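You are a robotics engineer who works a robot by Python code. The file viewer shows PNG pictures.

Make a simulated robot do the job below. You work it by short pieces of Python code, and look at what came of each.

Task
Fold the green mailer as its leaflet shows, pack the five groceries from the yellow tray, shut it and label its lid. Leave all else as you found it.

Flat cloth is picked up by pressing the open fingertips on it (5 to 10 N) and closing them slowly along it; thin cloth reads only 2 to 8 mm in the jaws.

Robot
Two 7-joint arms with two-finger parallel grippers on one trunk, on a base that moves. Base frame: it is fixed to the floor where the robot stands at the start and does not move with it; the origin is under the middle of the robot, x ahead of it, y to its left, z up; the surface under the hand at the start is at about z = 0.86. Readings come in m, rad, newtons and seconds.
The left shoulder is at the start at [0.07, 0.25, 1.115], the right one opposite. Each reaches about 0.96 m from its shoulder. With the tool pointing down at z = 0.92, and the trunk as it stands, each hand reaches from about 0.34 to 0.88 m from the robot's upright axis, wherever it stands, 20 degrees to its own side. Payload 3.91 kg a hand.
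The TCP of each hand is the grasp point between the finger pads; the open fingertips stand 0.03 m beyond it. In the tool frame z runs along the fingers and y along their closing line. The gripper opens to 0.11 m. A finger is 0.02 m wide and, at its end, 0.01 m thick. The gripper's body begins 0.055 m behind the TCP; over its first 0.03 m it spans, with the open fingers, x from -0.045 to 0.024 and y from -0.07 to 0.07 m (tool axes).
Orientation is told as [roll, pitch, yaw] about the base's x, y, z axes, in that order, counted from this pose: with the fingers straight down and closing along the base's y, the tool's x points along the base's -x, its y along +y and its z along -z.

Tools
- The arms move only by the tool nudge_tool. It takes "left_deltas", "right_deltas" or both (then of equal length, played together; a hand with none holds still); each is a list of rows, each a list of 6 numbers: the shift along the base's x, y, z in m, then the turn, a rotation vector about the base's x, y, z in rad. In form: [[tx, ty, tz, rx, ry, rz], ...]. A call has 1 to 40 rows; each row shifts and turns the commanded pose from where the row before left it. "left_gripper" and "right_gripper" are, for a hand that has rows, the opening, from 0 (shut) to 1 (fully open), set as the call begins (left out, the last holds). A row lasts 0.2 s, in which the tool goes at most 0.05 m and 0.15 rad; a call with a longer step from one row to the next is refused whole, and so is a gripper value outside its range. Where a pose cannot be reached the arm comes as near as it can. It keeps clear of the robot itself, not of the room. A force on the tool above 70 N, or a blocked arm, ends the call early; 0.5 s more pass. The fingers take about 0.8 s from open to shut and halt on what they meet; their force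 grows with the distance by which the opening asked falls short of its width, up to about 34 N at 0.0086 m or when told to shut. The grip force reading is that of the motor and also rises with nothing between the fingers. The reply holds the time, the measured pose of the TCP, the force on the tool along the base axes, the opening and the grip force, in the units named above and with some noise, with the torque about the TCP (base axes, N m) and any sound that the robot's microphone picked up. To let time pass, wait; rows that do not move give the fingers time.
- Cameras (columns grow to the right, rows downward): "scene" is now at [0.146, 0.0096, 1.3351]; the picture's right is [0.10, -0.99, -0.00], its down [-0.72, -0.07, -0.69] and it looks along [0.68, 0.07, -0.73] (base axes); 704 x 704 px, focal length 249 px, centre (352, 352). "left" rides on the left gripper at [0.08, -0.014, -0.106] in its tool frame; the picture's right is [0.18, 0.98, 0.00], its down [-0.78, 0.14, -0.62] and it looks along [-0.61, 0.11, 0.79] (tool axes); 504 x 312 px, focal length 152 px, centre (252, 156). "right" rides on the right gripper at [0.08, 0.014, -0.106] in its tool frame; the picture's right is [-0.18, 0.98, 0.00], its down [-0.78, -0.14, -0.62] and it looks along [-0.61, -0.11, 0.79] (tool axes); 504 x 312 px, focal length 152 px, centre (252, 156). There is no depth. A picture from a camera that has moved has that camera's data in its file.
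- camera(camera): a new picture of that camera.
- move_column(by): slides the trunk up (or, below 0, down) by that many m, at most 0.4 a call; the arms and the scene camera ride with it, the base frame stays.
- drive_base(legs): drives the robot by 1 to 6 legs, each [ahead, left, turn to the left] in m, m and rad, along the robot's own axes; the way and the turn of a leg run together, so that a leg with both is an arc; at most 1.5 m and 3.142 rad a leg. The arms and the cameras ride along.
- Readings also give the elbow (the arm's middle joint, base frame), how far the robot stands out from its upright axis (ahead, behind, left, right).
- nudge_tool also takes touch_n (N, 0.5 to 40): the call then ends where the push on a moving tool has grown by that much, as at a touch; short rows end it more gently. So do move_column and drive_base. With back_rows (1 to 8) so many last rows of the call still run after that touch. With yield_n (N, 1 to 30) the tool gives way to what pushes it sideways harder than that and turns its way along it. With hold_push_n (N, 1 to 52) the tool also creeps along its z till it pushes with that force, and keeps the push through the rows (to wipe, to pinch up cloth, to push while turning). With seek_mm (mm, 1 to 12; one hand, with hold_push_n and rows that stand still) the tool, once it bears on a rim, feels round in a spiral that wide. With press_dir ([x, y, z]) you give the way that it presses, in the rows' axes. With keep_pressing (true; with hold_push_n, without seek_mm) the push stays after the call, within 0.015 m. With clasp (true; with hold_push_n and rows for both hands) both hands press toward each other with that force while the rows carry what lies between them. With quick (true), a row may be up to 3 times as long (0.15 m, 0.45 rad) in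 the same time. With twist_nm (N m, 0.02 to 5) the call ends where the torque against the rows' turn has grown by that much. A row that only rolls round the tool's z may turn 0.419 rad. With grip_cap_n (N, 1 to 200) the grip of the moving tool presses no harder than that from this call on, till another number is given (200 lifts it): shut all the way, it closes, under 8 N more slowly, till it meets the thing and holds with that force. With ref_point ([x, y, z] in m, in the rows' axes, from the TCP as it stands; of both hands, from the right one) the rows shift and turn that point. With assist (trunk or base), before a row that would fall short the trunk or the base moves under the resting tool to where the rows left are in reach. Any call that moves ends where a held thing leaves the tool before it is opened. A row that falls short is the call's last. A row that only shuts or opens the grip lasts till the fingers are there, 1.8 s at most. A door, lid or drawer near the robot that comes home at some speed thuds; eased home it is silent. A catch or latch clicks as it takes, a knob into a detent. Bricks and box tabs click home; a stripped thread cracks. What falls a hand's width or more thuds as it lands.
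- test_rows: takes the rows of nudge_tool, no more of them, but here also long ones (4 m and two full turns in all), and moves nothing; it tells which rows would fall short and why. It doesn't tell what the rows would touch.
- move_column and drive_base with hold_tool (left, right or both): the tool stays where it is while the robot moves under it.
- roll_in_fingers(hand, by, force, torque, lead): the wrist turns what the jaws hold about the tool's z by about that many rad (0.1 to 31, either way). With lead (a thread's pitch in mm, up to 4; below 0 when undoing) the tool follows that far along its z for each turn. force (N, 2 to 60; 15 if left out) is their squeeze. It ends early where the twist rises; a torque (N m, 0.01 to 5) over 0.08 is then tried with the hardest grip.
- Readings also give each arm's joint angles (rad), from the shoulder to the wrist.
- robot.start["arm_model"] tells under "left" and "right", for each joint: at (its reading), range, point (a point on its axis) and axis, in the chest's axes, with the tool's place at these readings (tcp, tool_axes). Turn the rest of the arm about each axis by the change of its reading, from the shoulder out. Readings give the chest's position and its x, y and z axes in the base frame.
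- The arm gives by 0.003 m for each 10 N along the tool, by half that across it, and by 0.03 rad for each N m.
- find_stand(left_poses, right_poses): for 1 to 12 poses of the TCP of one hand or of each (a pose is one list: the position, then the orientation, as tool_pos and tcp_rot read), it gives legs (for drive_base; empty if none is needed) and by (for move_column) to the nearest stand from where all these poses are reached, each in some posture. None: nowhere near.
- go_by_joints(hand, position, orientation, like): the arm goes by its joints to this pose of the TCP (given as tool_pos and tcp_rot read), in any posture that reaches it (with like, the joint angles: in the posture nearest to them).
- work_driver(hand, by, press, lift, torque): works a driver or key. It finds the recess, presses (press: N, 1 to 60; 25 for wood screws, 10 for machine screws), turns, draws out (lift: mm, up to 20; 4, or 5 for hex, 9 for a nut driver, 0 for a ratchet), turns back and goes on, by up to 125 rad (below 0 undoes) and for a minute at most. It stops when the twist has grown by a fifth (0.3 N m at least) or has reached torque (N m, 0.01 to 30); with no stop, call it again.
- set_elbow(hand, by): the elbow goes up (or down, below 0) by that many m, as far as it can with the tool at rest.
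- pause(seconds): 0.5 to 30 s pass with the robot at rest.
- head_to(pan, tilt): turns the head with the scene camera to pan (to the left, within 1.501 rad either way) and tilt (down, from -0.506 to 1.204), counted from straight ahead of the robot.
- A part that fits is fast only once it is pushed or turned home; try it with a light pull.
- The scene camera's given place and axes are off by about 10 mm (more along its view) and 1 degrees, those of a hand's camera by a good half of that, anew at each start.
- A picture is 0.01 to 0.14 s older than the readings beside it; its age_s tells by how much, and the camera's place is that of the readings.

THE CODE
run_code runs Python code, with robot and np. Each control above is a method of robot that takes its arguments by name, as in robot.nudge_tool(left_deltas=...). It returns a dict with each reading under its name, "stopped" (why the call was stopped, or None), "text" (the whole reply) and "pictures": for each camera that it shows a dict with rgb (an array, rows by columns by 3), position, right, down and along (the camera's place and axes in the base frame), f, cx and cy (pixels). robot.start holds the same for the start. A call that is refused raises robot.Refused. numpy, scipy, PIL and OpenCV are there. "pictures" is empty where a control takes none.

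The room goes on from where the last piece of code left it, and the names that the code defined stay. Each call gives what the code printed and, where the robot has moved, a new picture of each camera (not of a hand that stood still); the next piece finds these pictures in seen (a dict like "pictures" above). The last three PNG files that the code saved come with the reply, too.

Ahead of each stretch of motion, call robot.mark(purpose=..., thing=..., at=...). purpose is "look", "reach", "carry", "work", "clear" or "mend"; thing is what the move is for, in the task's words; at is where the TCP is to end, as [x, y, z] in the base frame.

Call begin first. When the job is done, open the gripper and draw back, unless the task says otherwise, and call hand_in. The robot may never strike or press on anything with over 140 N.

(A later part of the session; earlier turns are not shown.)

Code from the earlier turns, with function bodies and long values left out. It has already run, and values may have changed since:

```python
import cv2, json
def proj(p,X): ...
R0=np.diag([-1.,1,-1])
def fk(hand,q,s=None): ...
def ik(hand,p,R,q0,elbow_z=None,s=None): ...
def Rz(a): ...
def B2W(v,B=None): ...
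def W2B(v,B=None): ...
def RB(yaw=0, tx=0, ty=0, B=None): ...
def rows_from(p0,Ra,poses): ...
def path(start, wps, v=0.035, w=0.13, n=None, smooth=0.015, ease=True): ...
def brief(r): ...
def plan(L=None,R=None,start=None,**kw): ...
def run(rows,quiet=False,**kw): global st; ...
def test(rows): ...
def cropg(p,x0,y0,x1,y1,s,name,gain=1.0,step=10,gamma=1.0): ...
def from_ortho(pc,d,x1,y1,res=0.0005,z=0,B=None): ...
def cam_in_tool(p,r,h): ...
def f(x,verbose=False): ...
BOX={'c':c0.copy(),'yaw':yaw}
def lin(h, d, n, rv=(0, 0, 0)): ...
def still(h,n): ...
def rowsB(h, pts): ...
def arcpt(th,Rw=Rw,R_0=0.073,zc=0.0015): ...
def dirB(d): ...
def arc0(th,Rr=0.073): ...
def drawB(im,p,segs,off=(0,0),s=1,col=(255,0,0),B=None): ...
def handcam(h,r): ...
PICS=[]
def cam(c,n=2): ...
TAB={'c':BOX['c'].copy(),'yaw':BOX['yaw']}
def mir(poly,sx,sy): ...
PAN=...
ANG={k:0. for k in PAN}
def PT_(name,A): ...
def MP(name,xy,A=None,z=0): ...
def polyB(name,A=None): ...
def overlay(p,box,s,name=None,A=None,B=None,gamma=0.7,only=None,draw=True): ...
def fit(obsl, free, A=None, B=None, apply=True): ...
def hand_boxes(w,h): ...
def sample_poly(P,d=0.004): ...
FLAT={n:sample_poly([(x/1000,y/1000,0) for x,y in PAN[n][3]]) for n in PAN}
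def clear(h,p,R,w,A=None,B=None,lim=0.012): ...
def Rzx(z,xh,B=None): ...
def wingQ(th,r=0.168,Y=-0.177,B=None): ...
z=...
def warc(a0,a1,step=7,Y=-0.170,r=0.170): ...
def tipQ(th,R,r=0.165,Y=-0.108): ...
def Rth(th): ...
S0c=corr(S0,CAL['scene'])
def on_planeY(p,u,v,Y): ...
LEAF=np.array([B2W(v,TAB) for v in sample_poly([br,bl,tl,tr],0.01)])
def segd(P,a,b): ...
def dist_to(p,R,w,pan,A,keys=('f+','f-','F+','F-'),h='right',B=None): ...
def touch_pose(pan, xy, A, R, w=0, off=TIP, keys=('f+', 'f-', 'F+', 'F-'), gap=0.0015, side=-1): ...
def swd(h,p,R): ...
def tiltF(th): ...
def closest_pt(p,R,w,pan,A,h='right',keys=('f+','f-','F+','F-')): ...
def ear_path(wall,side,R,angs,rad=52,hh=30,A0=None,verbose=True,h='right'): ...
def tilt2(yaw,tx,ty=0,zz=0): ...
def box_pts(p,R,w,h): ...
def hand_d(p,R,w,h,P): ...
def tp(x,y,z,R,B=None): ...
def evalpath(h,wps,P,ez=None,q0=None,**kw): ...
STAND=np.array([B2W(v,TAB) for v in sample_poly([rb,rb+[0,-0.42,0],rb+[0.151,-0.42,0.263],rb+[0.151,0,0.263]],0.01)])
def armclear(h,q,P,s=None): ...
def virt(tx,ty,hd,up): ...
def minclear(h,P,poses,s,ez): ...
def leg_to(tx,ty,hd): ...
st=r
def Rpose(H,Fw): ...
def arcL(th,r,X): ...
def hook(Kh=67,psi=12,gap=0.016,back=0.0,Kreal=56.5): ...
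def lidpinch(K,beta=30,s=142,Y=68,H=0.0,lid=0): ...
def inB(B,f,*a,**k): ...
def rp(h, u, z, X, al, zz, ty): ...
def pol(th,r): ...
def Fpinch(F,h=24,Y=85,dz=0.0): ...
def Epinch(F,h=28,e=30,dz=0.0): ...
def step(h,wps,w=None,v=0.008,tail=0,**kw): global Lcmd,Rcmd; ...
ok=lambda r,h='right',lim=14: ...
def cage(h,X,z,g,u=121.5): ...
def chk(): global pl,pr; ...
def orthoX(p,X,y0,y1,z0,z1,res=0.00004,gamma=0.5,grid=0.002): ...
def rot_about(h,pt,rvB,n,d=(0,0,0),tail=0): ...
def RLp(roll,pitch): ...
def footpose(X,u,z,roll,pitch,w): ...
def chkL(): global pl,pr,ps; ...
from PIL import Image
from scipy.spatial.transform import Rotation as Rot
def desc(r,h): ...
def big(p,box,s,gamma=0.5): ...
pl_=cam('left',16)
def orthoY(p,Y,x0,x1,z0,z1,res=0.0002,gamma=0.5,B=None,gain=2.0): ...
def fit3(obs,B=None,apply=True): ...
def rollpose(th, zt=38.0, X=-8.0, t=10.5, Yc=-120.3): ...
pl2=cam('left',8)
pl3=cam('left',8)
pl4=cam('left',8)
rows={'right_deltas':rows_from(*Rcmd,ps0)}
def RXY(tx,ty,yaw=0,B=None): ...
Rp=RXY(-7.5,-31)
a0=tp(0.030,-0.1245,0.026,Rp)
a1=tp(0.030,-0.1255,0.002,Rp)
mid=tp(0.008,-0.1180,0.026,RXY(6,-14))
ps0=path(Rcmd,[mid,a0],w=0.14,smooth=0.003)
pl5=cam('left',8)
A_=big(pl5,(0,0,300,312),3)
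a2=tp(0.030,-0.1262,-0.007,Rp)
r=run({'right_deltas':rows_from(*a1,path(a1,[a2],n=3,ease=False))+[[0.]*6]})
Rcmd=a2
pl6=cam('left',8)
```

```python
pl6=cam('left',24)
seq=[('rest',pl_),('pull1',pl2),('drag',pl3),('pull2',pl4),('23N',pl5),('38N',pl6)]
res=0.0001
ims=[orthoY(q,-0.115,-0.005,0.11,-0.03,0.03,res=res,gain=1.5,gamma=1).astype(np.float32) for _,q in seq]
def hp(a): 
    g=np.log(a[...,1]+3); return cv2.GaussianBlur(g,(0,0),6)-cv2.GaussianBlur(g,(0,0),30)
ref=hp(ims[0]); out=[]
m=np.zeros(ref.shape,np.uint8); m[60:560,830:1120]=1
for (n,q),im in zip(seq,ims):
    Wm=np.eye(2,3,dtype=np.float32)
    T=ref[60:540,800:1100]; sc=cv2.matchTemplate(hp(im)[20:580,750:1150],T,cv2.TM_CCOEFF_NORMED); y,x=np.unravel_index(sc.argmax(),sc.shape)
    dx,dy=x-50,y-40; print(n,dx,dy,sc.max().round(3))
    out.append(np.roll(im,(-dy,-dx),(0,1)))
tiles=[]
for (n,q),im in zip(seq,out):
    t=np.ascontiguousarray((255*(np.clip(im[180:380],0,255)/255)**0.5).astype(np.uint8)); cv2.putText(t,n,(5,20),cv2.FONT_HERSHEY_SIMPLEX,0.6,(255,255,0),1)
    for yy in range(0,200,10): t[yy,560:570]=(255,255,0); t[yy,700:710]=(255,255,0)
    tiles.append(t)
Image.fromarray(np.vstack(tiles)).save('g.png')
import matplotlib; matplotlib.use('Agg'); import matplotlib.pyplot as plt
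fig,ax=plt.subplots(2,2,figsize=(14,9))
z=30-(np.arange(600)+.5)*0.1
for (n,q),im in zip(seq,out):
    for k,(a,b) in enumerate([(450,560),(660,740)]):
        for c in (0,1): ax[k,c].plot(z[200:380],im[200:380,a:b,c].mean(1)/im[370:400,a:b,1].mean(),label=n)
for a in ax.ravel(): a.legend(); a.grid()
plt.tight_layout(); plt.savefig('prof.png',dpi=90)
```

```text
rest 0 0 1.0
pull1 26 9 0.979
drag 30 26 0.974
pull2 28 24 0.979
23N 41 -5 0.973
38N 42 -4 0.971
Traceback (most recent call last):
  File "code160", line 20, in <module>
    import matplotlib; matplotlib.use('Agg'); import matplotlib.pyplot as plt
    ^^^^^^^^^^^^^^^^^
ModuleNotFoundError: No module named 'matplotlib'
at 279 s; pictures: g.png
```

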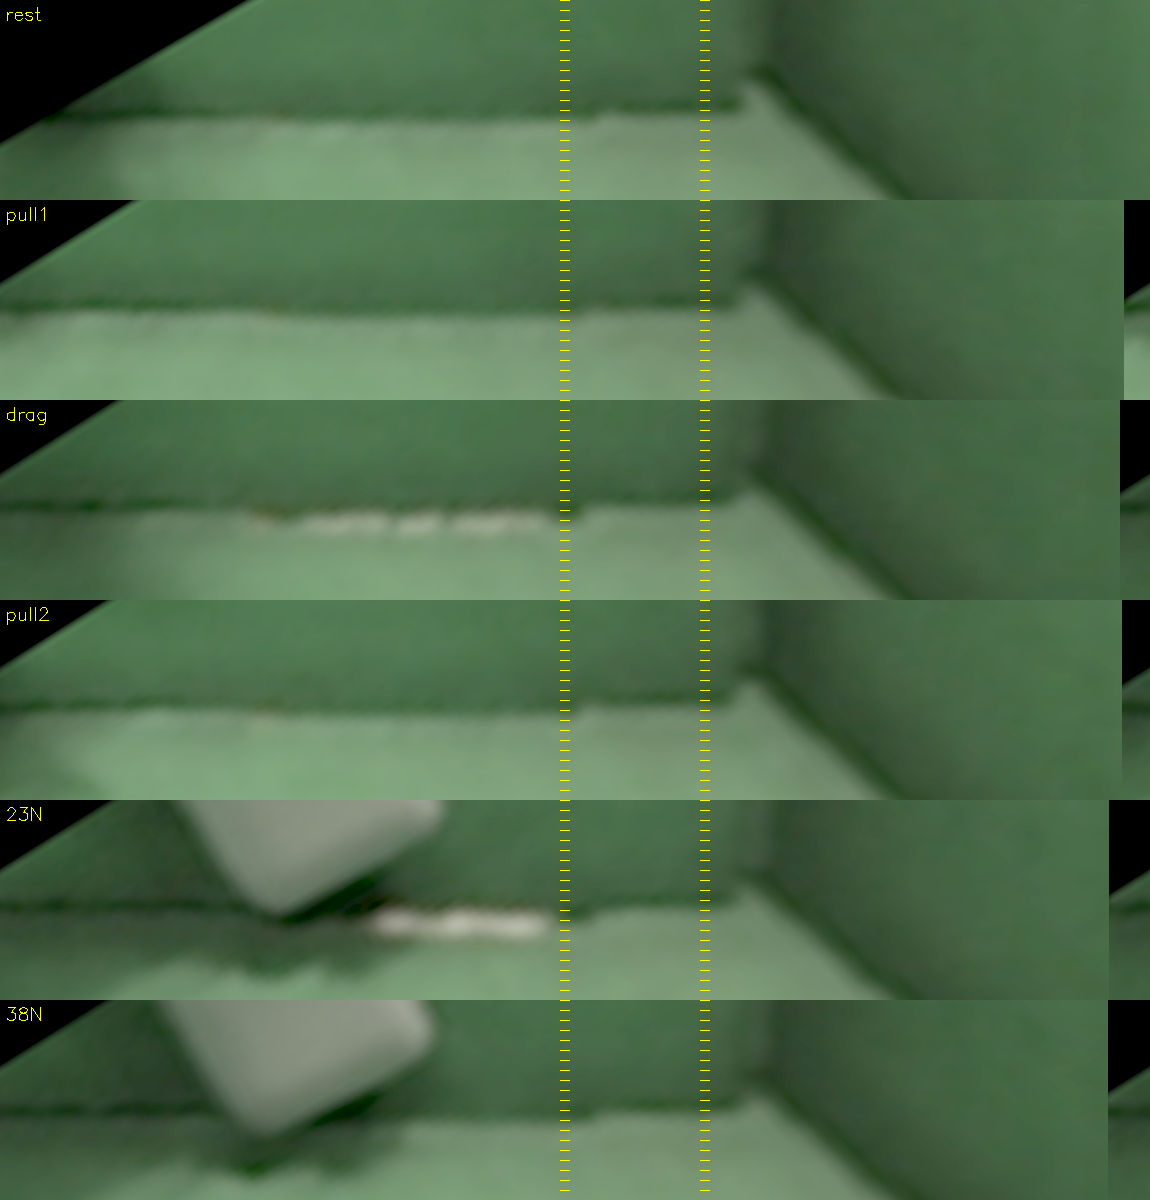

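```python
def prof(im,a,b): return im[240:360,a:b].mean(1)/1.5
def edge(P):
    g=P[:,1]; lo=g[5:25].mean(); hi=g[-25:-5].mean(); t=(lo+hi)/2
    i=np.argmin(g[20:90])+20
    while g[i]<t and i<118: i+=1
    return i
for (n,q),im in zip(seq,out):
    A1=prof(im,450,530); E=prof(im,562,580); B1=prof(im,630,700)
    k=np.polyfit(np.r_[B1[:,1]],np.r_[B1[:,0]],1); wv=A1[:,0]-np.polyval(k,A1[:,1]); wv-=np.r_[wv[:15],wv[-15:]].mean()
    w2=np.clip(wv,0,None)**2
    print(f"{n:6s} wall edge {edge(B1)} slot edge {edge(E)} mid {edge(A1)} white centre {(w2*np.arange(120)).sum()/w2.sum():.1f} peak {wv.max():.0f} sum {wv.sum()/10:.0f}")
# raw pixels
T=[]
for n,q in seq:
    u,v=proj(q,B2W([0.044,-0.115,0.0])); u=int(u);v=int(v)
    a=q['rgb'][v-18:v+22,u-18:u+22].astype(float)/255
    T.append(cv2.resize((255*np.clip(a*1.8,0,1)**0.6).astype(np.uint8),None,fx=14,fy=14,interpolation=cv2.INTER_NEAREST))
Image.fromarray(np.vstack([np.hstack(T[:3]),np.hstack(T[3:])])).save('raw.png')
# free tabs, close
T=[big(PICS[94],(0,90,130,220),6,0.7),big(PICS[142],(140,60,230,150),780/90,0.7)]
Image.fromarray(np.hstack(T)).save('free.png')
```

```text
rest   wall edge 61 slot edge 64 mid 66 white centre 57.7 peak 3 sum 15
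pull1  wall edge 55 slot edge 61 mid 61 white centre 54.2 peak 2 sum 12
drag   wall edge 53 slot edge 63 mid 56 white centre 60.9 peak 13 sum 42
pull2  wall edge 53 slot edge 59 mid 61 white centre 58.7 peak 3 sum 14
23N    wall edge 53 slot edge 67 mid 53 white centre 62.7 peak 23 sum 73
38N    wall edge 58 slot edge 66 mid 67 white centre 49.0 peak 2 sum 14
at 279 s; pictures: raw.png, free.png
```

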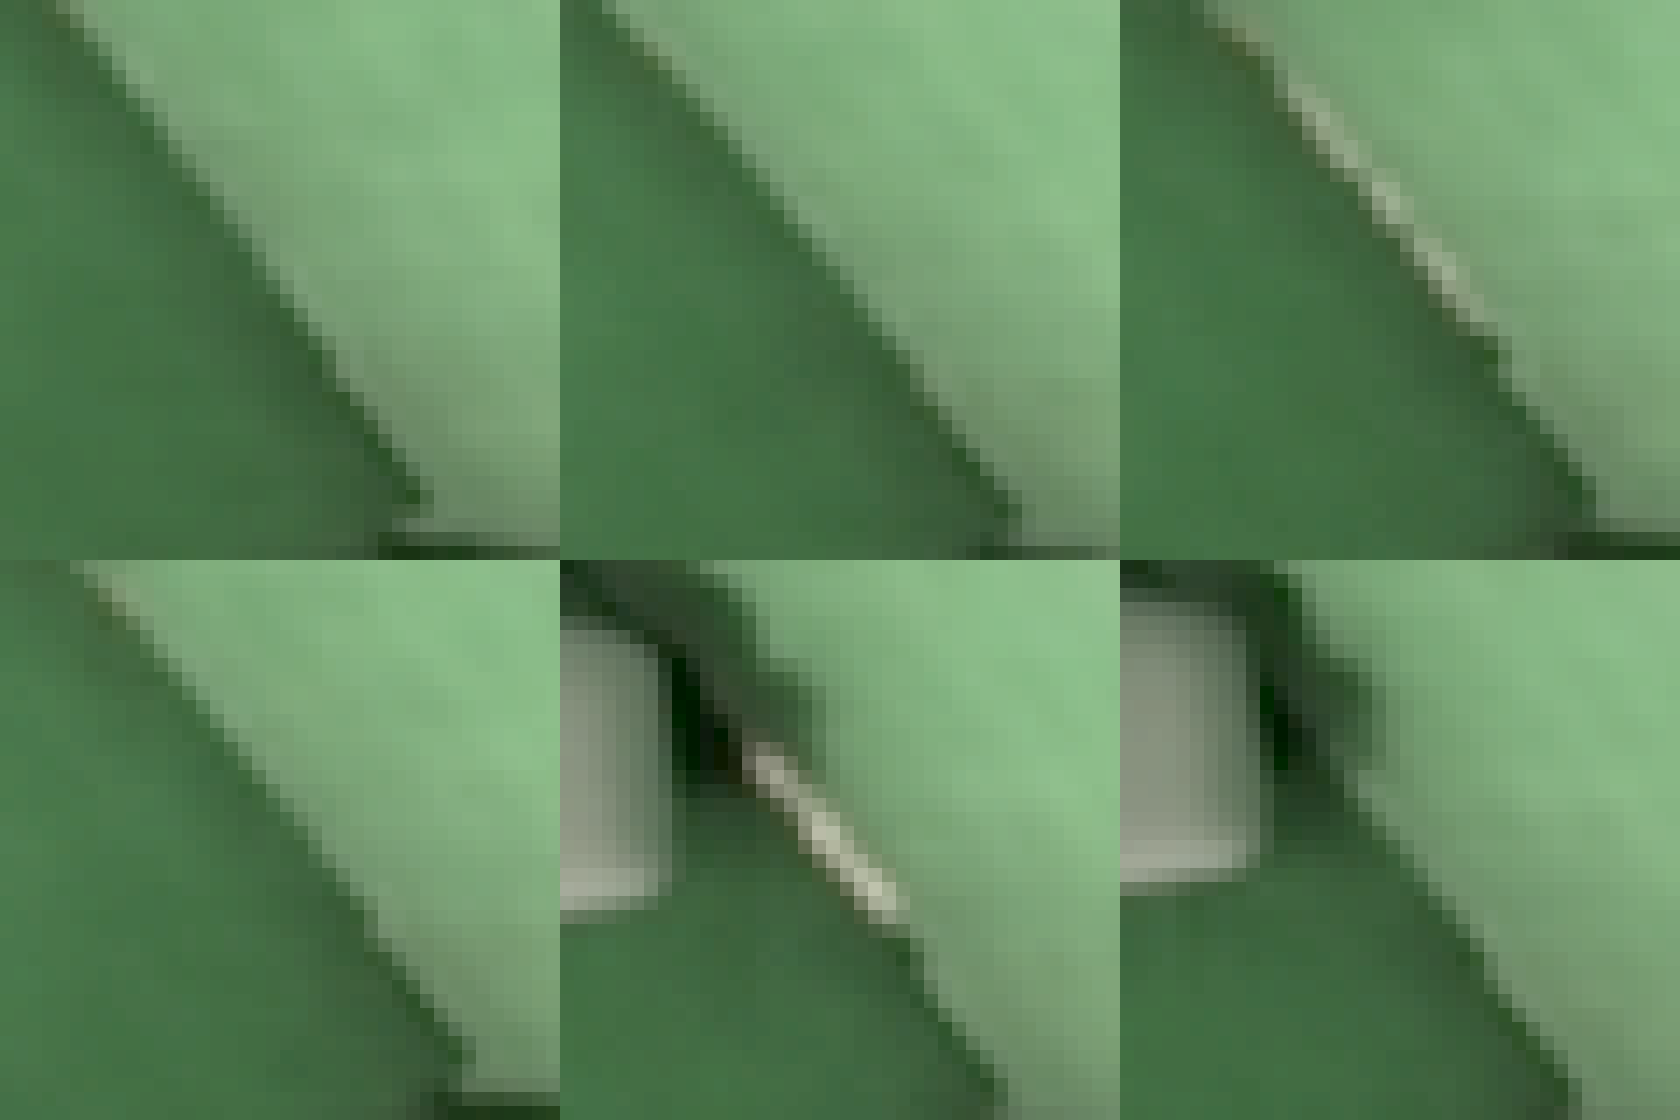

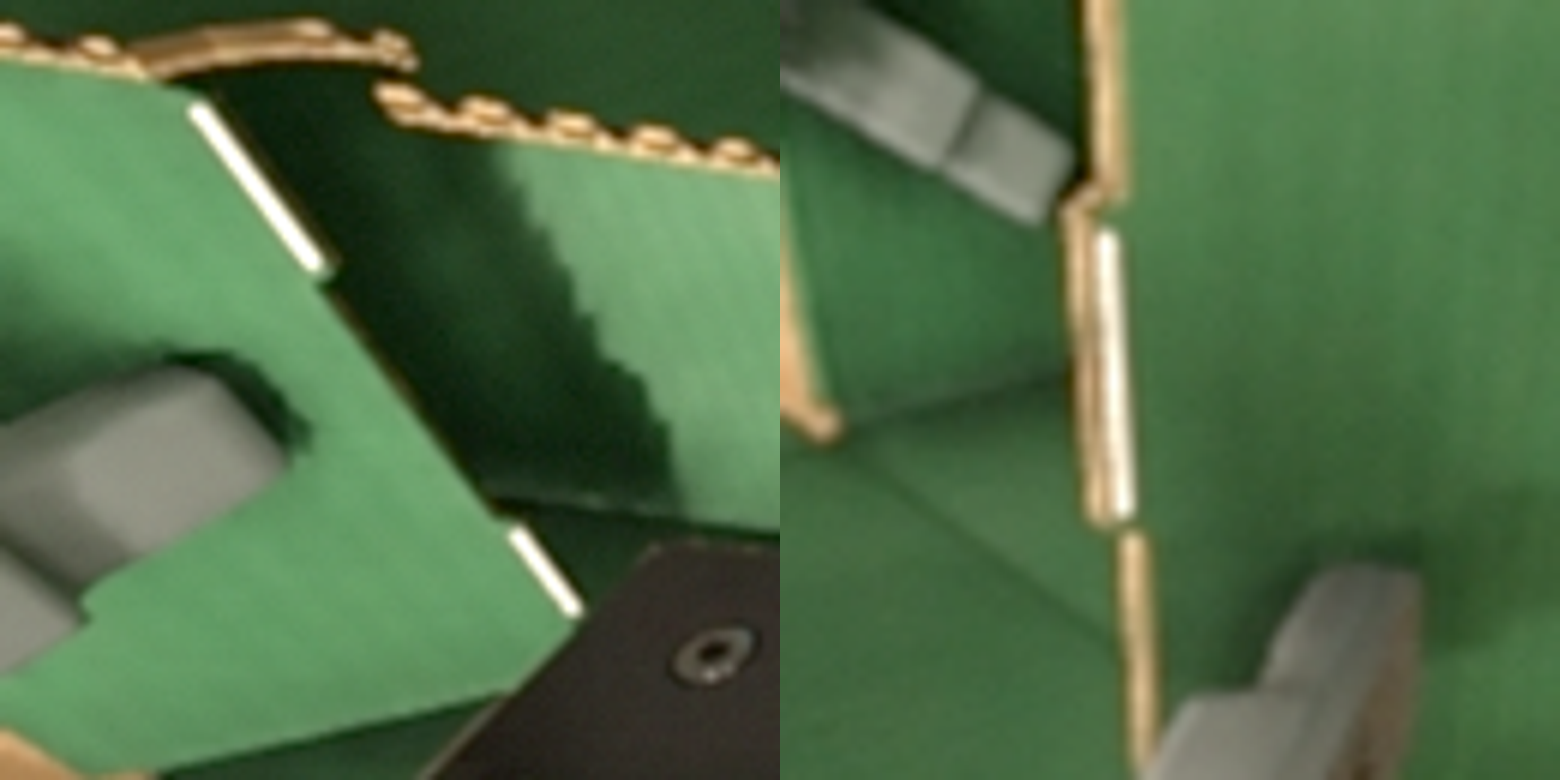

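```python
cand=[]
Tc=B2W([0.2,0.72,0.02],TAB)
for i,p in enumerate(PICS):
    d=Tc-np.array(p['position'])
    if d@np.array(p['along'])>0.05:
        u,v=proj(p,Tc); H_,W_=p['rgb'].shape[:2]
        if 0<u<W_ and 0<v<H_:
            a=p['rgb'].astype(int); u0,v0=int(u),int(v); c=a[max(0,v0-45):v0+45,max(0,u0-60):u0+60]
            yel=((c[...,0]>90)&(c[...,2]<0.33*c[...,0])&(c[...,1]>0.66*c[...,0])).sum()
            cand.append((yel,i,p['name'],p['t'],(W2B(p['position'],TAB)).round(2),(round(u),round(v))))
cand.sort(key=lambda x:-x[0])
for c in cand[:14]: print(c)
print([c for c in cand if c[2]=='scene'][:5])
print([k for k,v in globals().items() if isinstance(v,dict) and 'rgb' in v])
```

```text
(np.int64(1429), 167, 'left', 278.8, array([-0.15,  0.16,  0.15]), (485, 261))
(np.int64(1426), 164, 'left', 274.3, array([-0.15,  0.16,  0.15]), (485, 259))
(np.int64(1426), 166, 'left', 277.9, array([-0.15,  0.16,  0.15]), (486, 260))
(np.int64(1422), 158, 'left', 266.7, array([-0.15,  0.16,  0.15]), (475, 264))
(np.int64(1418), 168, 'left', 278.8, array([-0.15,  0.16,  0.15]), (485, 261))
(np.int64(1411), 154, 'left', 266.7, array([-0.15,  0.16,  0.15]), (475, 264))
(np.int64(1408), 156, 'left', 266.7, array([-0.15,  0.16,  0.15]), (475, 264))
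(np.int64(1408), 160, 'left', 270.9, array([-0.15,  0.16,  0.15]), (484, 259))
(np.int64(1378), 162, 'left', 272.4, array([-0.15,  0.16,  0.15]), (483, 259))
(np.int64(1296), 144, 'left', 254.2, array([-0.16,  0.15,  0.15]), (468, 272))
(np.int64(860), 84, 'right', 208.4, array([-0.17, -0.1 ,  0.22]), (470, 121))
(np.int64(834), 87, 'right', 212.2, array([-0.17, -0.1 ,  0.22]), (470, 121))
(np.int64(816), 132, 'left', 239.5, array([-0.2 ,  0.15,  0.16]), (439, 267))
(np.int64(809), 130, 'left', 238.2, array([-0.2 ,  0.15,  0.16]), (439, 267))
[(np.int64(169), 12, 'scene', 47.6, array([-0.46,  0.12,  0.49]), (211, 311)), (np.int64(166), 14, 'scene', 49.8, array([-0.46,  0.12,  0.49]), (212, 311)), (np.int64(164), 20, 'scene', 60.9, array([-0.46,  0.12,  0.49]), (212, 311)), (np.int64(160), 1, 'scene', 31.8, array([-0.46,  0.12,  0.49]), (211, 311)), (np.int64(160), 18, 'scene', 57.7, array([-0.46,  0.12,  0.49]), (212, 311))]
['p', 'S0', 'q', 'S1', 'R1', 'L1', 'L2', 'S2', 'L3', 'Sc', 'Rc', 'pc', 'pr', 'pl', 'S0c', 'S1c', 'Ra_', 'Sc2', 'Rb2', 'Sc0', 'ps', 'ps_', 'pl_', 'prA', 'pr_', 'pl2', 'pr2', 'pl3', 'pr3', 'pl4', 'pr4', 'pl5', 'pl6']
at 279 s; pictures: none, as the robot has not moved
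```

```python
def view(p,target,fov=40,n=800,gamma=0.8,gain=1.0,aspect=0.6,up=(0,0,1)):
    # re-aimed upright virtual view; returns a picture dict usable with proj/onz
    c=np.array(p['position']); a=np.array(target)-c; a/=np.linalg.norm(a); r=np.cross(a,up); r/=np.linalg.norm(r); d=np.cross(a,r)
    f=n/2/np.tan(np.radians(fov/2)); H=int(n*aspect)
    U,V=np.meshgrid(np.arange(n)+.5-n/2,np.arange(H)+.5-H/2)
    D=a+U[...,None]/f*r+V[...,None]/f*d; zz=D@np.array(p['along'])
    u=p['cx']+p['f']*(D@np.array(p['right']))/zz; v=p['cy']+p['f']*(D@np.array(p['down']))/zz; u[zz<=0]=-99
    im=cv2.remap(np.asarray(p['rgb']).astype(np.float32),(u-.5).astype(np.float32),(v-.5).astype(np.float32),cv2.INTER_CUBIC)
    im=np.ascontiguousarray((255*np.clip(im*gain/255,0,1)**gamma).astype(np.uint8))
    return dict(rgb=im,position=c,right=r,down=d,along=a,f=f,cx=n/2,cy=H/2)
def gridon(vw,z=0,step=0.05,x=(-0.15,0.45),y=(0.2,1.1),B=None):
    im=vw['rgb'].copy(); B=B or TAB
    for X in np.arange(x[0],x[1]+1e-6,step):
        for Y in np.arange(y[0],y[1]+1e-6,step):
            w=B2W([X,Y,z],B)
            if (w-vw['position'])@vw['along']<0.02: continue
            u,v=proj(vw,w)
            if 0<u<im.shape[1] and 0<v<im.shape[0]:
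                cv2.circle(im,(int(u),int(v)),2,(0,255,255),-1)
                if round(X/step)%2==0 and round(Y/step)%2==0: cv2.putText(im,f'{X:.1f},{Y:.1f}',(int(u)+2,int(v)-2),cv2.FONT_HERSHEY_SIMPLEX,0.36,(0,255,255),1)
    return im
v1=view(pl6,Tc,36,880,gain=1.3); v2=view(PICS[84],Tc,26,880,gain=1.3); v3=view(S0c,Tc,36,880); v4=view(PICS[12],Tc,36,880)
Image.fromarray(np.vstack([np.hstack([gridon(v1),v2['rgb']]),np.hstack([gridon(v3),gridon(v4)])])).save('t.png')
print([(n,W2B(globals()[n]['position'],TAB).round(2)) for n in ['S0','S1','R1','L1','L2','S2','L3','Sc','Rc','S0c','S1c']])
```

```text
[('S0', array([-0.46,  0.09,  0.47])), ('S1', array([-0.46,  0.11,  0.48])), ('R1', array([-0.06, -0.18,  0.25])), ('L1', array([-0.13,  0.19,  0.27])), ('L2', array([-0.12,  0.15,  0.16])), ('S2', array([-0.46,  0.11,  0.48])), ('L3', array([-0.11,  0.16,  0.16])), ('Sc', array([-0.52,  0.11,  0.62])), ('Rc', array([-0.12, -0.05,  0.16])), ('S0c', array([-0.46,  0.09,  0.48])), ('S1c', array([-0.46,  0.12,  0.49]))]
at 279 s; pictures: t.png
```

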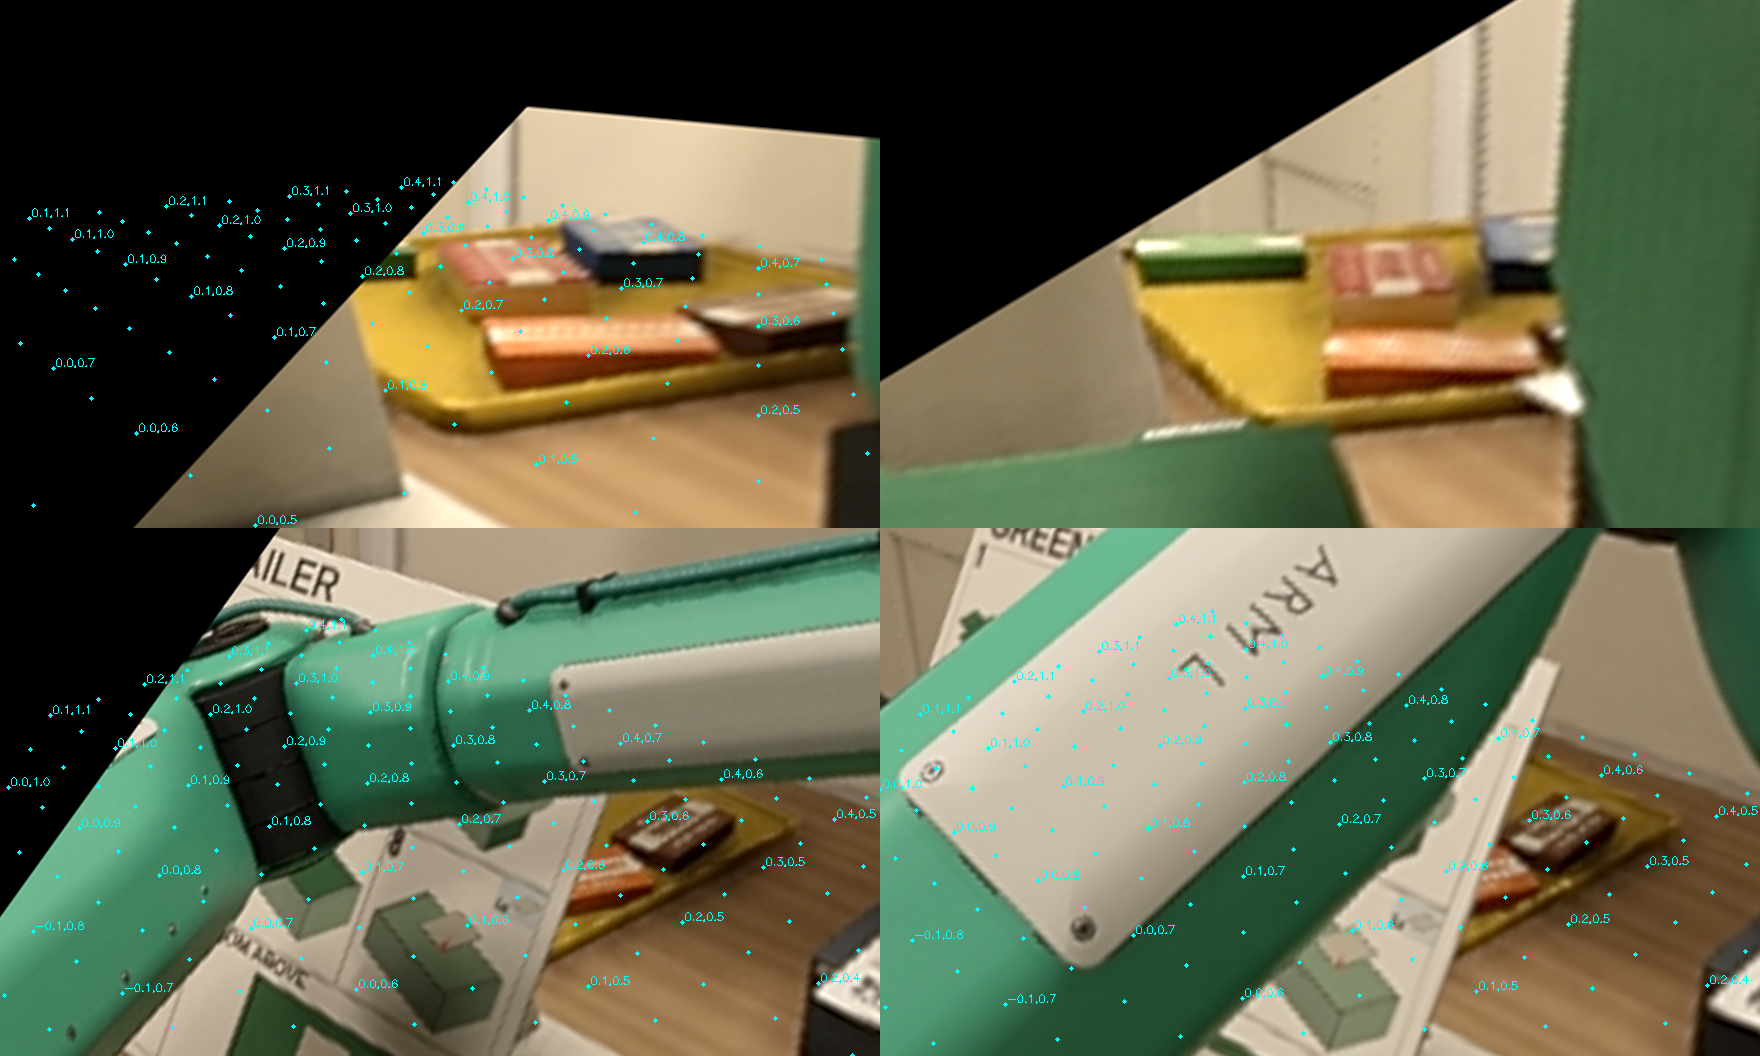

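```python
print(np.shape(LEAF),np.shape(STAND))
am=robot.start['arm_model']['left']; print({k:np.round(v,3).tolist() if k!='slides' else v for k,v in am.items()})
sc=cam('scene',6)
Sh=B2W([0.3,0.5,0.38],TAB)
v1=view(sc,Sh,60,1500,aspect=0.45); v2=view(S0c,Sh,60,1500,aspect=0.45)
Image.fromarray(np.vstack([v1['rgb'],v2['rgb']])).save('t.png')
```

```text
(2970, 3) (2862, 3)
{'at': [1.466, 0.748, -1.166, 1.931, 1.614, -1.909, 1.175], 'range': [[-1.152, 2.967], [-0.401, 2.566], [-2.566, 2.566], [0.035, 2.513], [-2.862, 2.862], [-2.007, 2.007], [-3.002, 3.002]], 'point': [[0.065, 0.174, 0.001], [0.065, 0.25, 0.001], [0.153, 0.331, -0.008], [0.37, 0.508, -0.022], [0.431, 0.413, 0.019], [0.522, 0.194, 0.103], [0.523, 0.194, 0.048]], 'axis': [[0.0, -1.0, -0.0], [0.1, -0.0, 0.995], [-0.73, -0.68, 0.073], [0.175, -0.289, -0.941], [-0.362, 0.87, -0.334], [-0.922, -0.386, -0.007], [-0.008, -0.0, 1.0]], 'slides': [False, False, False, False, False, False, False], 'tcp': [0.524, 0.194, -0.087], 'tool_axes': [[-1.0, -0.001, -0.008], [-0.001, 1.0, 0.0], [0.008, 0.0, -1.0]]}
at 279 s; pictures: t.png
```

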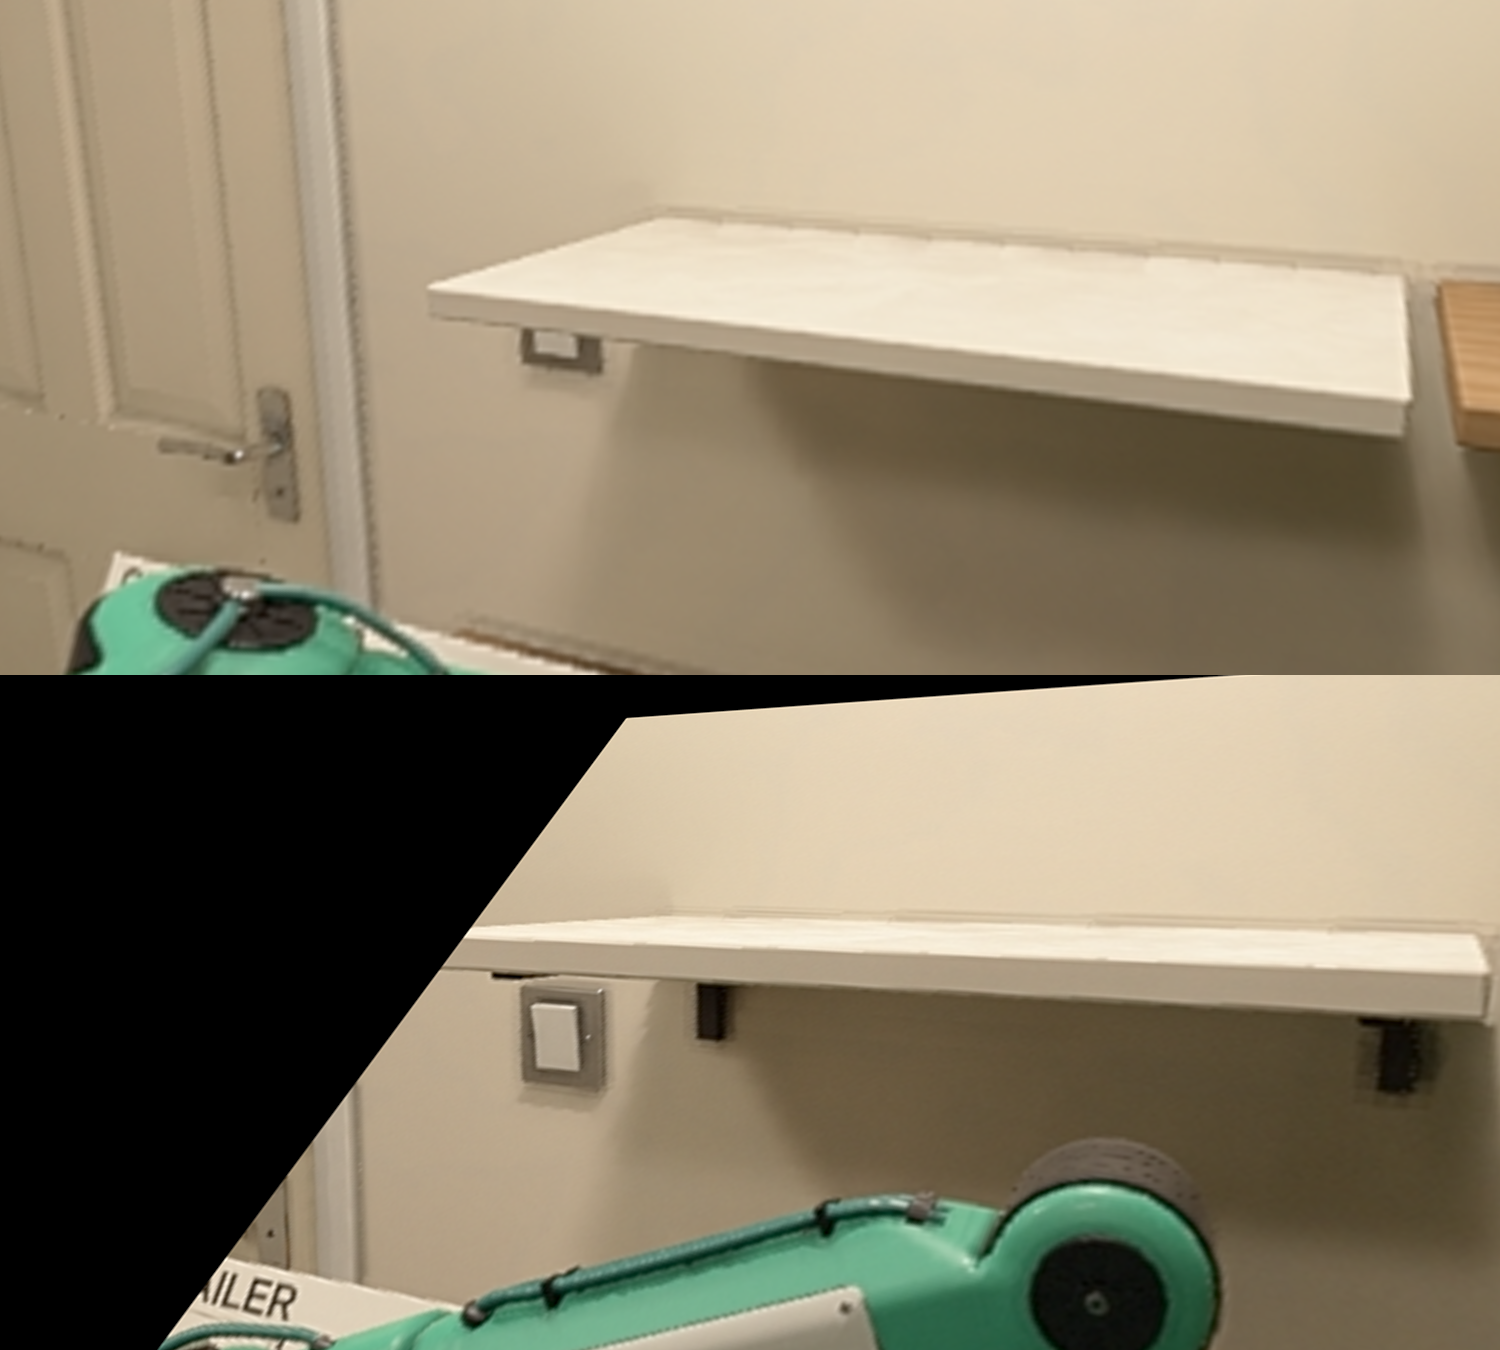

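```python
def tri(obs):
    A=np.zeros((3,3)); b=np.zeros(3)
    for p,u,v in obs:
        d=np.array(p['along'])+(u-p['cx'])/p['f']*np.array(p['right'])+(v-p['cy'])/p['f']*np.array(p['down']); d/=np.linalg.norm(d)
        M=np.eye(3)-np.outer(d,d); A+=M; b+=M@np.array(p['position'])
    return np.linalg.solve(A,b)
def onplane(p,u,v,ax,val,B=None):
    B=B or TAB
    d=np.array(p['along'])+(u-p['cx'])/p['f']*np.array(p['right'])+(v-p['cy'])/p['f']*np.array(p['down'])
    o=W2B(np.array(p['position']),B); d=Rz(-B['yaw'])@d
    return o+d*(val-o[ax])/d[ax]
T_=lambda w:W2B(w,TAB).round(3)
print('front right top',T_(tri([(v1,1410,400),(v2,1488,974-675)])),'bottom',T_(tri([(v1,1403,435),(v2,1484,1017-675)])))
print('back right',T_(tri([(v1,1404,275),(v2,1477,933-675)])),onplane(v1,1404,275,0,0.435).round(3))
print('back left',T_(tri([(v1,660,217),(v2,672,916-675)])),onplane(v1,660,217,0,0.435).round(3))
z=onplane(v1,1404,275,0,0.435)[2]
print('front left',onplane(v1,428,288,2,z).round(3),'front right',onplane(v1,1410,400,2,z).round(3))
print('switch',T_(tri([(v1,600,373),(v2,603,1090-675)])),onplane(v2,603,1090-675,0,0.435).round(3))
print('bracket',onplane(v2,712,1040-675,0,0.43).round(3),onplane(v2,1398,1092-675,0,0.43).round(3))
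print('table back-left corner',onplane(v1,460,632,2,0).round(3))
va=view(pl6,Tc,36,880,gain=1.3); vb=view(PICS[84],Tc,26,880,gain=1.3)
for n,a,b in [('orange near-left bottom',(502,390),(1328-880,398)),('orange near-left top',(495,352),(1326-880,362)),('red near-left top',(482,286),(1333-880,292)),('red near-right top',(590,279),(1455-880,290)),('red far-left top',(440,243),(1325-880,244)),('blue near-left bottom',(596,283),(1490-880,292)),('blue far-left top',(562,224),(1478-880,220)),('green right end bottom',(416,277),(1306-880,278))]:
    print(n,T_(tri([(va,*a),(vb,*b)])))
print('green left',onplane(vb,1140-880,283,2,0.003).round(3),'right',onplane(vb,1306-880,278,2,0.003).round(3))
L_=np.array([W2B(x,TAB) for x in LEAF]); print(L_.min(0).round(3),L_.max(0).round(3))
```

```text
front right top [0.139 0.078 0.434] bottom [0.139 0.079 0.417]
back right [0.447 0.078 0.437] [0.435 0.079 0.439]
back left [0.454 0.658 0.435] [0.435 0.65  0.438]
front left [0.121 0.643 0.439] front right [0.123 0.079 0.439]
switch [0.453 0.725 0.286] [0.435 0.713 0.289]
bracket [0.43  0.604 0.339] [0.43  0.115 0.338]
table back-left corner [0.428 0.885 0.   ]
orange near-left bottom [0.136 0.573 0.001]
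orange near-left top [0.14  0.584 0.013]
red near-left top [0.165 0.631 0.029]
red near-right top [0.228 0.635 0.023]
red far-left top [0.209 0.734 0.027]
blue near-left bottom [0.282 0.698 0.004]
blue far-left top [0.319 0.777 0.022]
green right end bottom [0.21  0.76  0.004]
green left [0.131 0.787 0.003] right [0.212 0.762 0.003]
[-0.131  0.414 -0.002] [0.022 0.839 0.261]
at 279 s; pictures: none, as the robot has not moved
```

```python
def gridpts(lo,hi,s=0.015):
    g=[np.linspace(lo[i],hi[i],max(2,int(np.ceil((hi[i]-lo[i])/s))+1)) if hi[i]>lo[i] else [lo[i]] for i in range(3)]
    return np.stack(np.meshgrid(*g,indexing='ij'),-1).reshape(-1,3)
def TW(P): return np.asarray(P)@Rz(TAB['yaw']).T+TAB['c']
def WT(P): return (np.asarray(P)-TAB['c'])@Rz(TAB['yaw'])
lf=[]
for t in np.linspace(0,1,22):
    for y in np.linspace(0.414,0.839,36):
        lf.append([-0.13+0.151*t,y,0.261*t])
        lf.append([0.045-0.024*t,y,0.261*t])
OB={'leaf':TW(lf),
    'shelf':TW(np.vstack([gridpts((0.122,-0.6,0.413),(0.435,0.655,0.413),0.02),gridpts((0.122,-0.6,0.44),(0.2,0.655,0.44),0.02),gridpts((0.40,0.59,0.335),(0.435,0.62,0.41))])),
    'wall':TW(gridpts((0.435,0.0,0),(0.435,1.1,0.6),0.03)),
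    'disp':TW(gridpts((0.10,0.245,0.068),(0.245,0.375,0.068)))}
def boxcloud(A=None,names=None,B=None):
    B=B or BOX; P=[]
    for n in (names or PAN):
        Rn,tn=PT_(n,A or ANG); P.append((FLAT[n]@Rn.T+tn)@Rz(B['yaw']).T+B['c'])
    return np.vstack(P)
OB['lid']=boxcloud(names=['lid','tuck','wL','wR'])[::7]
print({k:len(v) for k,v in OB.items()})
def fake(X,Y,hd,dz):
    yaw=TAB['yaw']+np.radians(hd); c=B2W([X,Y,0],TAB); c[2]=st['chest position'][2]+dz
    return {'chest position':c+Rz(yaw)@[0.007,0,0],'chest axes':Rz(yaw).T}
def swivel(h,p,R,s,q0,ez):
    q=ik(h,p,R,q0,elbow_z=ez,s=s); pp,RR,pts=fk(h,q,s)
    return q,np.linalg.norm(pp-p),pts
def aclr(h,q,s,w=0.08,keys=None):
    p,R,pts=fk(h,q,s); o={}
    for k in (keys or OB):
        P=OB[k]; o[k]=(round(min(segd(P,pts[1],pts[3])-0.07,segd(P,pts[3],pts[4])-0.062,segd(P,pts[4],pts[5])-0.047,np.linalg.norm(P-pts[5],axis=1).min()-0.058),3),round(hand_d(p,R,w,h,P),3))
    return o
G0={'orange':(0.185,0.578,-10),'brown':(0.285,0.58,10),'red':(0.215,0.68,67),'blue':(0.33,0.735,65),'green':(0.172,0.785,-17),'boxR':(-0.064,-0.04,-5),'boxL':(-0.064,0.11,-5)}
q0=np.array(st['left_joint angles'])
for stand in [(-0.49,0.32,-22,0.08),(-0.49,0.30,-30,0.12),(-0.49,0.25,-15,0.08),(-0.49,0.35,-35,0.18)]:
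    s=fake(*stand); print(stand,'shoulder',WT(fk('left',q0,s)[2][1]).round(2))
    for n,(X,Y,yw) in G0.items():
        p,R=tp(X,Y,0.005,RB(yw,B=TAB),TAB); best=None
        for ez in (0.36,0.44,0.52,0.6):
            q,e,pts=swivel('left',p,R,s,q0,ez+0.862); c=aclr('left',q,s,keys=['leaf','shelf']); m=min(c['leaf'][0],c['shelf'][0])
            print('   ',n if ez==0.36 else '',f"[{pts[3][2]-0.862:.2f} e{e*1000:.0f} {m:.3f} q6 {q[5]:.1f} q7 {q[6]:.1f}]",end='')
        print(' swd',np.linalg.norm(pts[5]-pts[1]).round(2),'hand',c['leaf'][1])
```

```text
{'leaf': 1584, 'shelf': 1504, 'wall': 798, 'disp': 110, 'lid': 1965}
(-0.49, 0.32, -22, 0.08) shoulder [-0.33  0.52  0.46]
    orange [0.36 e0 -0.008 q6 -1.2 q7 0.6]     [0.44 e0 0.048 q6 -1.0 q7 0.7]     [0.49 e0 0.010 q6 -0.8 q7 0.7]     [0.49 e0 0.010 q6 -0.8 q7 0.7] swd 0.57 hand 0.041
    brown [0.36 e0 0.015 q6 -1.2 q7 0.7]     [0.44 e0 -0.011 q6 -0.9 q7 0.7]     [0.48 e0 -0.052 q6 -0.8 q7 0.6]     [0.48 e0 -0.052 q6 -0.8 q7 0.6] swd 0.66 hand 0.145
    red [0.36 e0 -0.006 q6 -1.2 q7 1.7]     [0.44 e0 0.050 q6 -0.9 q7 1.7]     [0.48 e0 0.059 q6 -0.8 q7 1.7]     [0.48 e0 0.059 q6 -0.8 q7 1.7] swd 0.61 hand 0.102
    blue [0.36 e0 0.018 q6 -1.2 q7 1.2]     [0.43 e0 0.009 q6 -0.9 q7 1.1]     [0.43 e0 0.009 q6 -0.9 q7 1.1]     [0.43 e0 0.009 q6 -0.9 q7 1.1] swd 0.73 hand 0.217
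    green [0.36 e0 -0.023 q6 -1.2 q7 0.0]     [0.44 e0 0.016 q6 -0.9 q7 0.0]     [0.47 e0 0.031 q6 -0.8 q7 0.0]     [0.47 e0 0.031 q6 -0.8 q7 0.0] swd 0.61 hand 0.027
    boxR [0.36 e0 0.076 q6 -1.2 q7 1.7]     [0.44 e0 0.082 q6 -0.9 q7 1.7]     [0.48 e0 0.108 q6 -0.8 q7 1.6]     [0.48 e0 0.108 q6 -0.8 q7 1.6] swd 0.67 hand 0.38
    boxL [0.36 e0 0.021 q6 -1.2 q7 1.9]     [0.44 e0 0.005 q6 -1.0 q7 1.9]     [0.52 e0 0.058 q6 -0.6 q7 1.9]     [0.54 e0 0.075 q6 -0.5 q7 1.9] swd 0.55 hand 0.23
(-0.49, 0.3, -30, 0.12) shoulder [-0.3   0.48  0.5 ]
    orange [0.36 e0 -0.008 q6 -1.2 q7 0.5]     [0.44 e0 0.044 q6 -1.0 q7 0.6]     [0.51 e0 -0.000 q6 -0.7 q7 0.6]     [0.51 e0 -0.000 q6 -0.7 q7 0.6] swd 0.57 hand 0.041
    brown [0.36 e0 0.011 q6 -1.2 q7 0.7]     [0.44 e0 -0.011 q6 -0.9 q7 0.7]     [0.50 e0 -0.053 q6 -0.7 q7 0.6]     [0.50 e0 -0.053 q6 -0.7 q7 0.6] swd 0.66 hand 0.145
    red [0.36 e0 -0.006 q6 -1.2 q7 1.6]     [0.44 e0 0.048 q6 -0.9 q7 1.6]     [0.50 e0 0.044 q6 -0.7 q7 1.6]     [0.50 e0 0.044 q6 -0.7 q7 1.6] swd 0.62 hand 0.102
    blue [0.36 e0 0.018 q6 -1.2 q7 1.1]     [0.44 e0 -0.000 q6 -0.9 q7 1.0]     [0.45 e0 -0.022 q6 -0.9 q7 1.0]     [0.45 e0 -0.022 q6 -0.9 q7 1.0] swd 0.74 hand 0.217
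    green [0.36 e0 -0.027 q6 -1.2 q7 -0.1]     [0.49 e0 0.037 q6 -0.8 q7 -0.1]     [0.49 e0 0.039 q6 -0.8 q7 -0.1]     [0.49 e0 0.039 q6 -0.8 q7 -0.1] swd 0.63 hand 0.027
    boxR [0.36 e0 0.044 q6 -1.2 q7 1.8]     [0.44 e0 0.033 q6 -1.0 q7 1.8]     [0.51 e0 0.089 q6 -0.6 q7 1.7]     [0.51 e0 0.089 q6 -0.6 q7 1.7] swd 0.64 hand 0.38
    boxL [0.36 e0 0.006 q6 -1.2 q7 1.9]     [0.44 e0 -0.027 q6 -1.0 q7 2.0]     [0.52 e0 0.024 q6 -0.7 q7 2.1]     [0.54 e0 0.037 q6 -0.6 q7 2.1] swd 0.52 hand 0.23
(-0.49, 0.25, -15, 0.08) shoulder [-0.36  0.47  0.46]
    orange [0.36 e0 -0.009 q6 -1.2 q7 0.5]     [0.44 e0 0.037 q6 -0.9 q7 0.5]     [0.49 e0 0.016 q6 -0.7 q7 0.4]     [0.49 e0 0.016 q6 -0.7 q7 0.4] swd 0.6 hand 0.041
    brown [0.36 e0 0.008 q6 -1.2 q7 0.6]     [0.44 e0 -0.015 q6 -0.9 q7 0.5]     [0.46 e0 -0.036 q6 -0.8 q7 0.4]     [0.46 e0 -0.036 q6 -0.8 q7 0.4] swd 0.69 hand 0.145
    red [0.36 e0 -0.007 q6 -1.2 q7 1.5]     [0.44 e0 0.043 q6 -0.9 q7 1.5]     [0.48 e0 0.042 q6 -0.8 q7 1.4]     [0.48 e0 0.042 q6 -0.8 q7 1.4] swd 0.65 hand 0.102
    blue [0.34 e1 0.007 q6 -1.2 q7 0.8]     [0.35 e1 0.019 q6 -1.2 q7 0.8]     [0.35 e2 0.023 q6 -1.2 q7 0.8]     [0.36 e2 0.024 q6 -1.2 q7 0.8] swd 0.77 hand 0.215
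    green [0.36 e0 -0.025 q6 -1.2 q7 -0.2]     [0.44 e0 0.014 q6 -0.9 q7 -0.2]     [0.47 e0 0.030 q6 -0.8 q7 -0.2]     [0.47 e0 0.030 q6 -0.8 q7 -0.2] swd 0.66 hand 0.027
    boxR [0.36 e0 0.072 q6 -1.2 q7 1.7]     [0.44 e0 0.070 q6 -0.9 q7 1.7]     [0.49 e0 0.103 q6 -0.7 q7 1.6]     [0.49 e0 0.103 q6 -0.7 q7 1.6] swd 0.64 hand 0.38
    boxL [0.36 e0 0.018 q6 -1.2 q7 1.8]     [0.44 e0 0.016 q6 -1.0 q7 1.9]     [0.52 e0 0.058 q6 -0.6 q7 1.9]     [0.54 e0 0.075 q6 -0.5 q7 1.9] swd 0.52 hand 0.23
(-0.49, 0.35, -35, 0.18) shoulder [-0.29  0.51  0.56]
    orange [0.36 e0 -0.010 q6 -1.2 q7 0.5]     [0.44 e0 0.048 q6 -1.0 q7 0.7]     [0.52 e0 -0.012 q6 -0.7 q7 0.8]     [0.54 e0 -0.034 q6 -0.5 q7 0.8] swd 0.59 hand 0.041
    brown [0.36 e0 0.010 q6 -1.2 q7 0.7]     [0.44 e0 -0.005 q6 -1.0 q7 0.8]     [0.52 e0 -0.059 q6 -0.6 q7 0.7]     [0.52 e0 -0.052 q6 -0.6 q7 0.6] swd 0.67 hand 0.145
    red [0.36 e0 -0.008 q6 -1.2 q7 1.6]     [0.44 e0 0.049 q6 -1.0 q7 1.7]     [0.52 e0 0.042 q6 -0.6 q7 1.7]     [0.54 e0 0.026 q6 -0.5 q7 1.6] swd 0.63 hand 0.102
    blue [0.36 e0 0.016 q6 -1.2 q7 1.2]     [0.44 e0 0.024 q6 -0.9 q7 1.2]     [0.48 e0 -0.025 q6 -0.8 q7 1.0]     [0.48 e0 -0.025 q6 -0.8 q7 1.0] swd 0.74 hand 0.217
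    green [0.36 e0 -0.028 q6 -1.2 q7 -0.1]     [0.44 e0 0.014 q6 -1.0 q7 0.0]     [0.53 e0 0.060 q6 -0.6 q7 -0.0]     [0.54 e0 0.068 q6 -0.5 q7 -0.1] swd 0.63 hand 0.027
    boxR [0.36 e0 0.078 q6 -1.2 q7 1.7]     [0.44 e0 0.059 q6 -1.0 q7 1.7]     [0.50 e0 0.097 q6 -0.7 q7 1.7]     [0.50 e0 0.097 q6 -0.7 q7 1.7] swd 0.69 hand 0.38
    boxL [0.36 e0 0.020 q6 -1.2 q7 1.9]     [0.44 e0 -0.017 q6 -1.0 q7 2.0]     [0.52 e0 0.027 q6 -0.7 q7 2.1]     [0.54 e0 0.039 q6 -0.6 q7 2.1] swd 0.57 hand 0.23
at 279 s; pictures: none, as the robot has not moved
```

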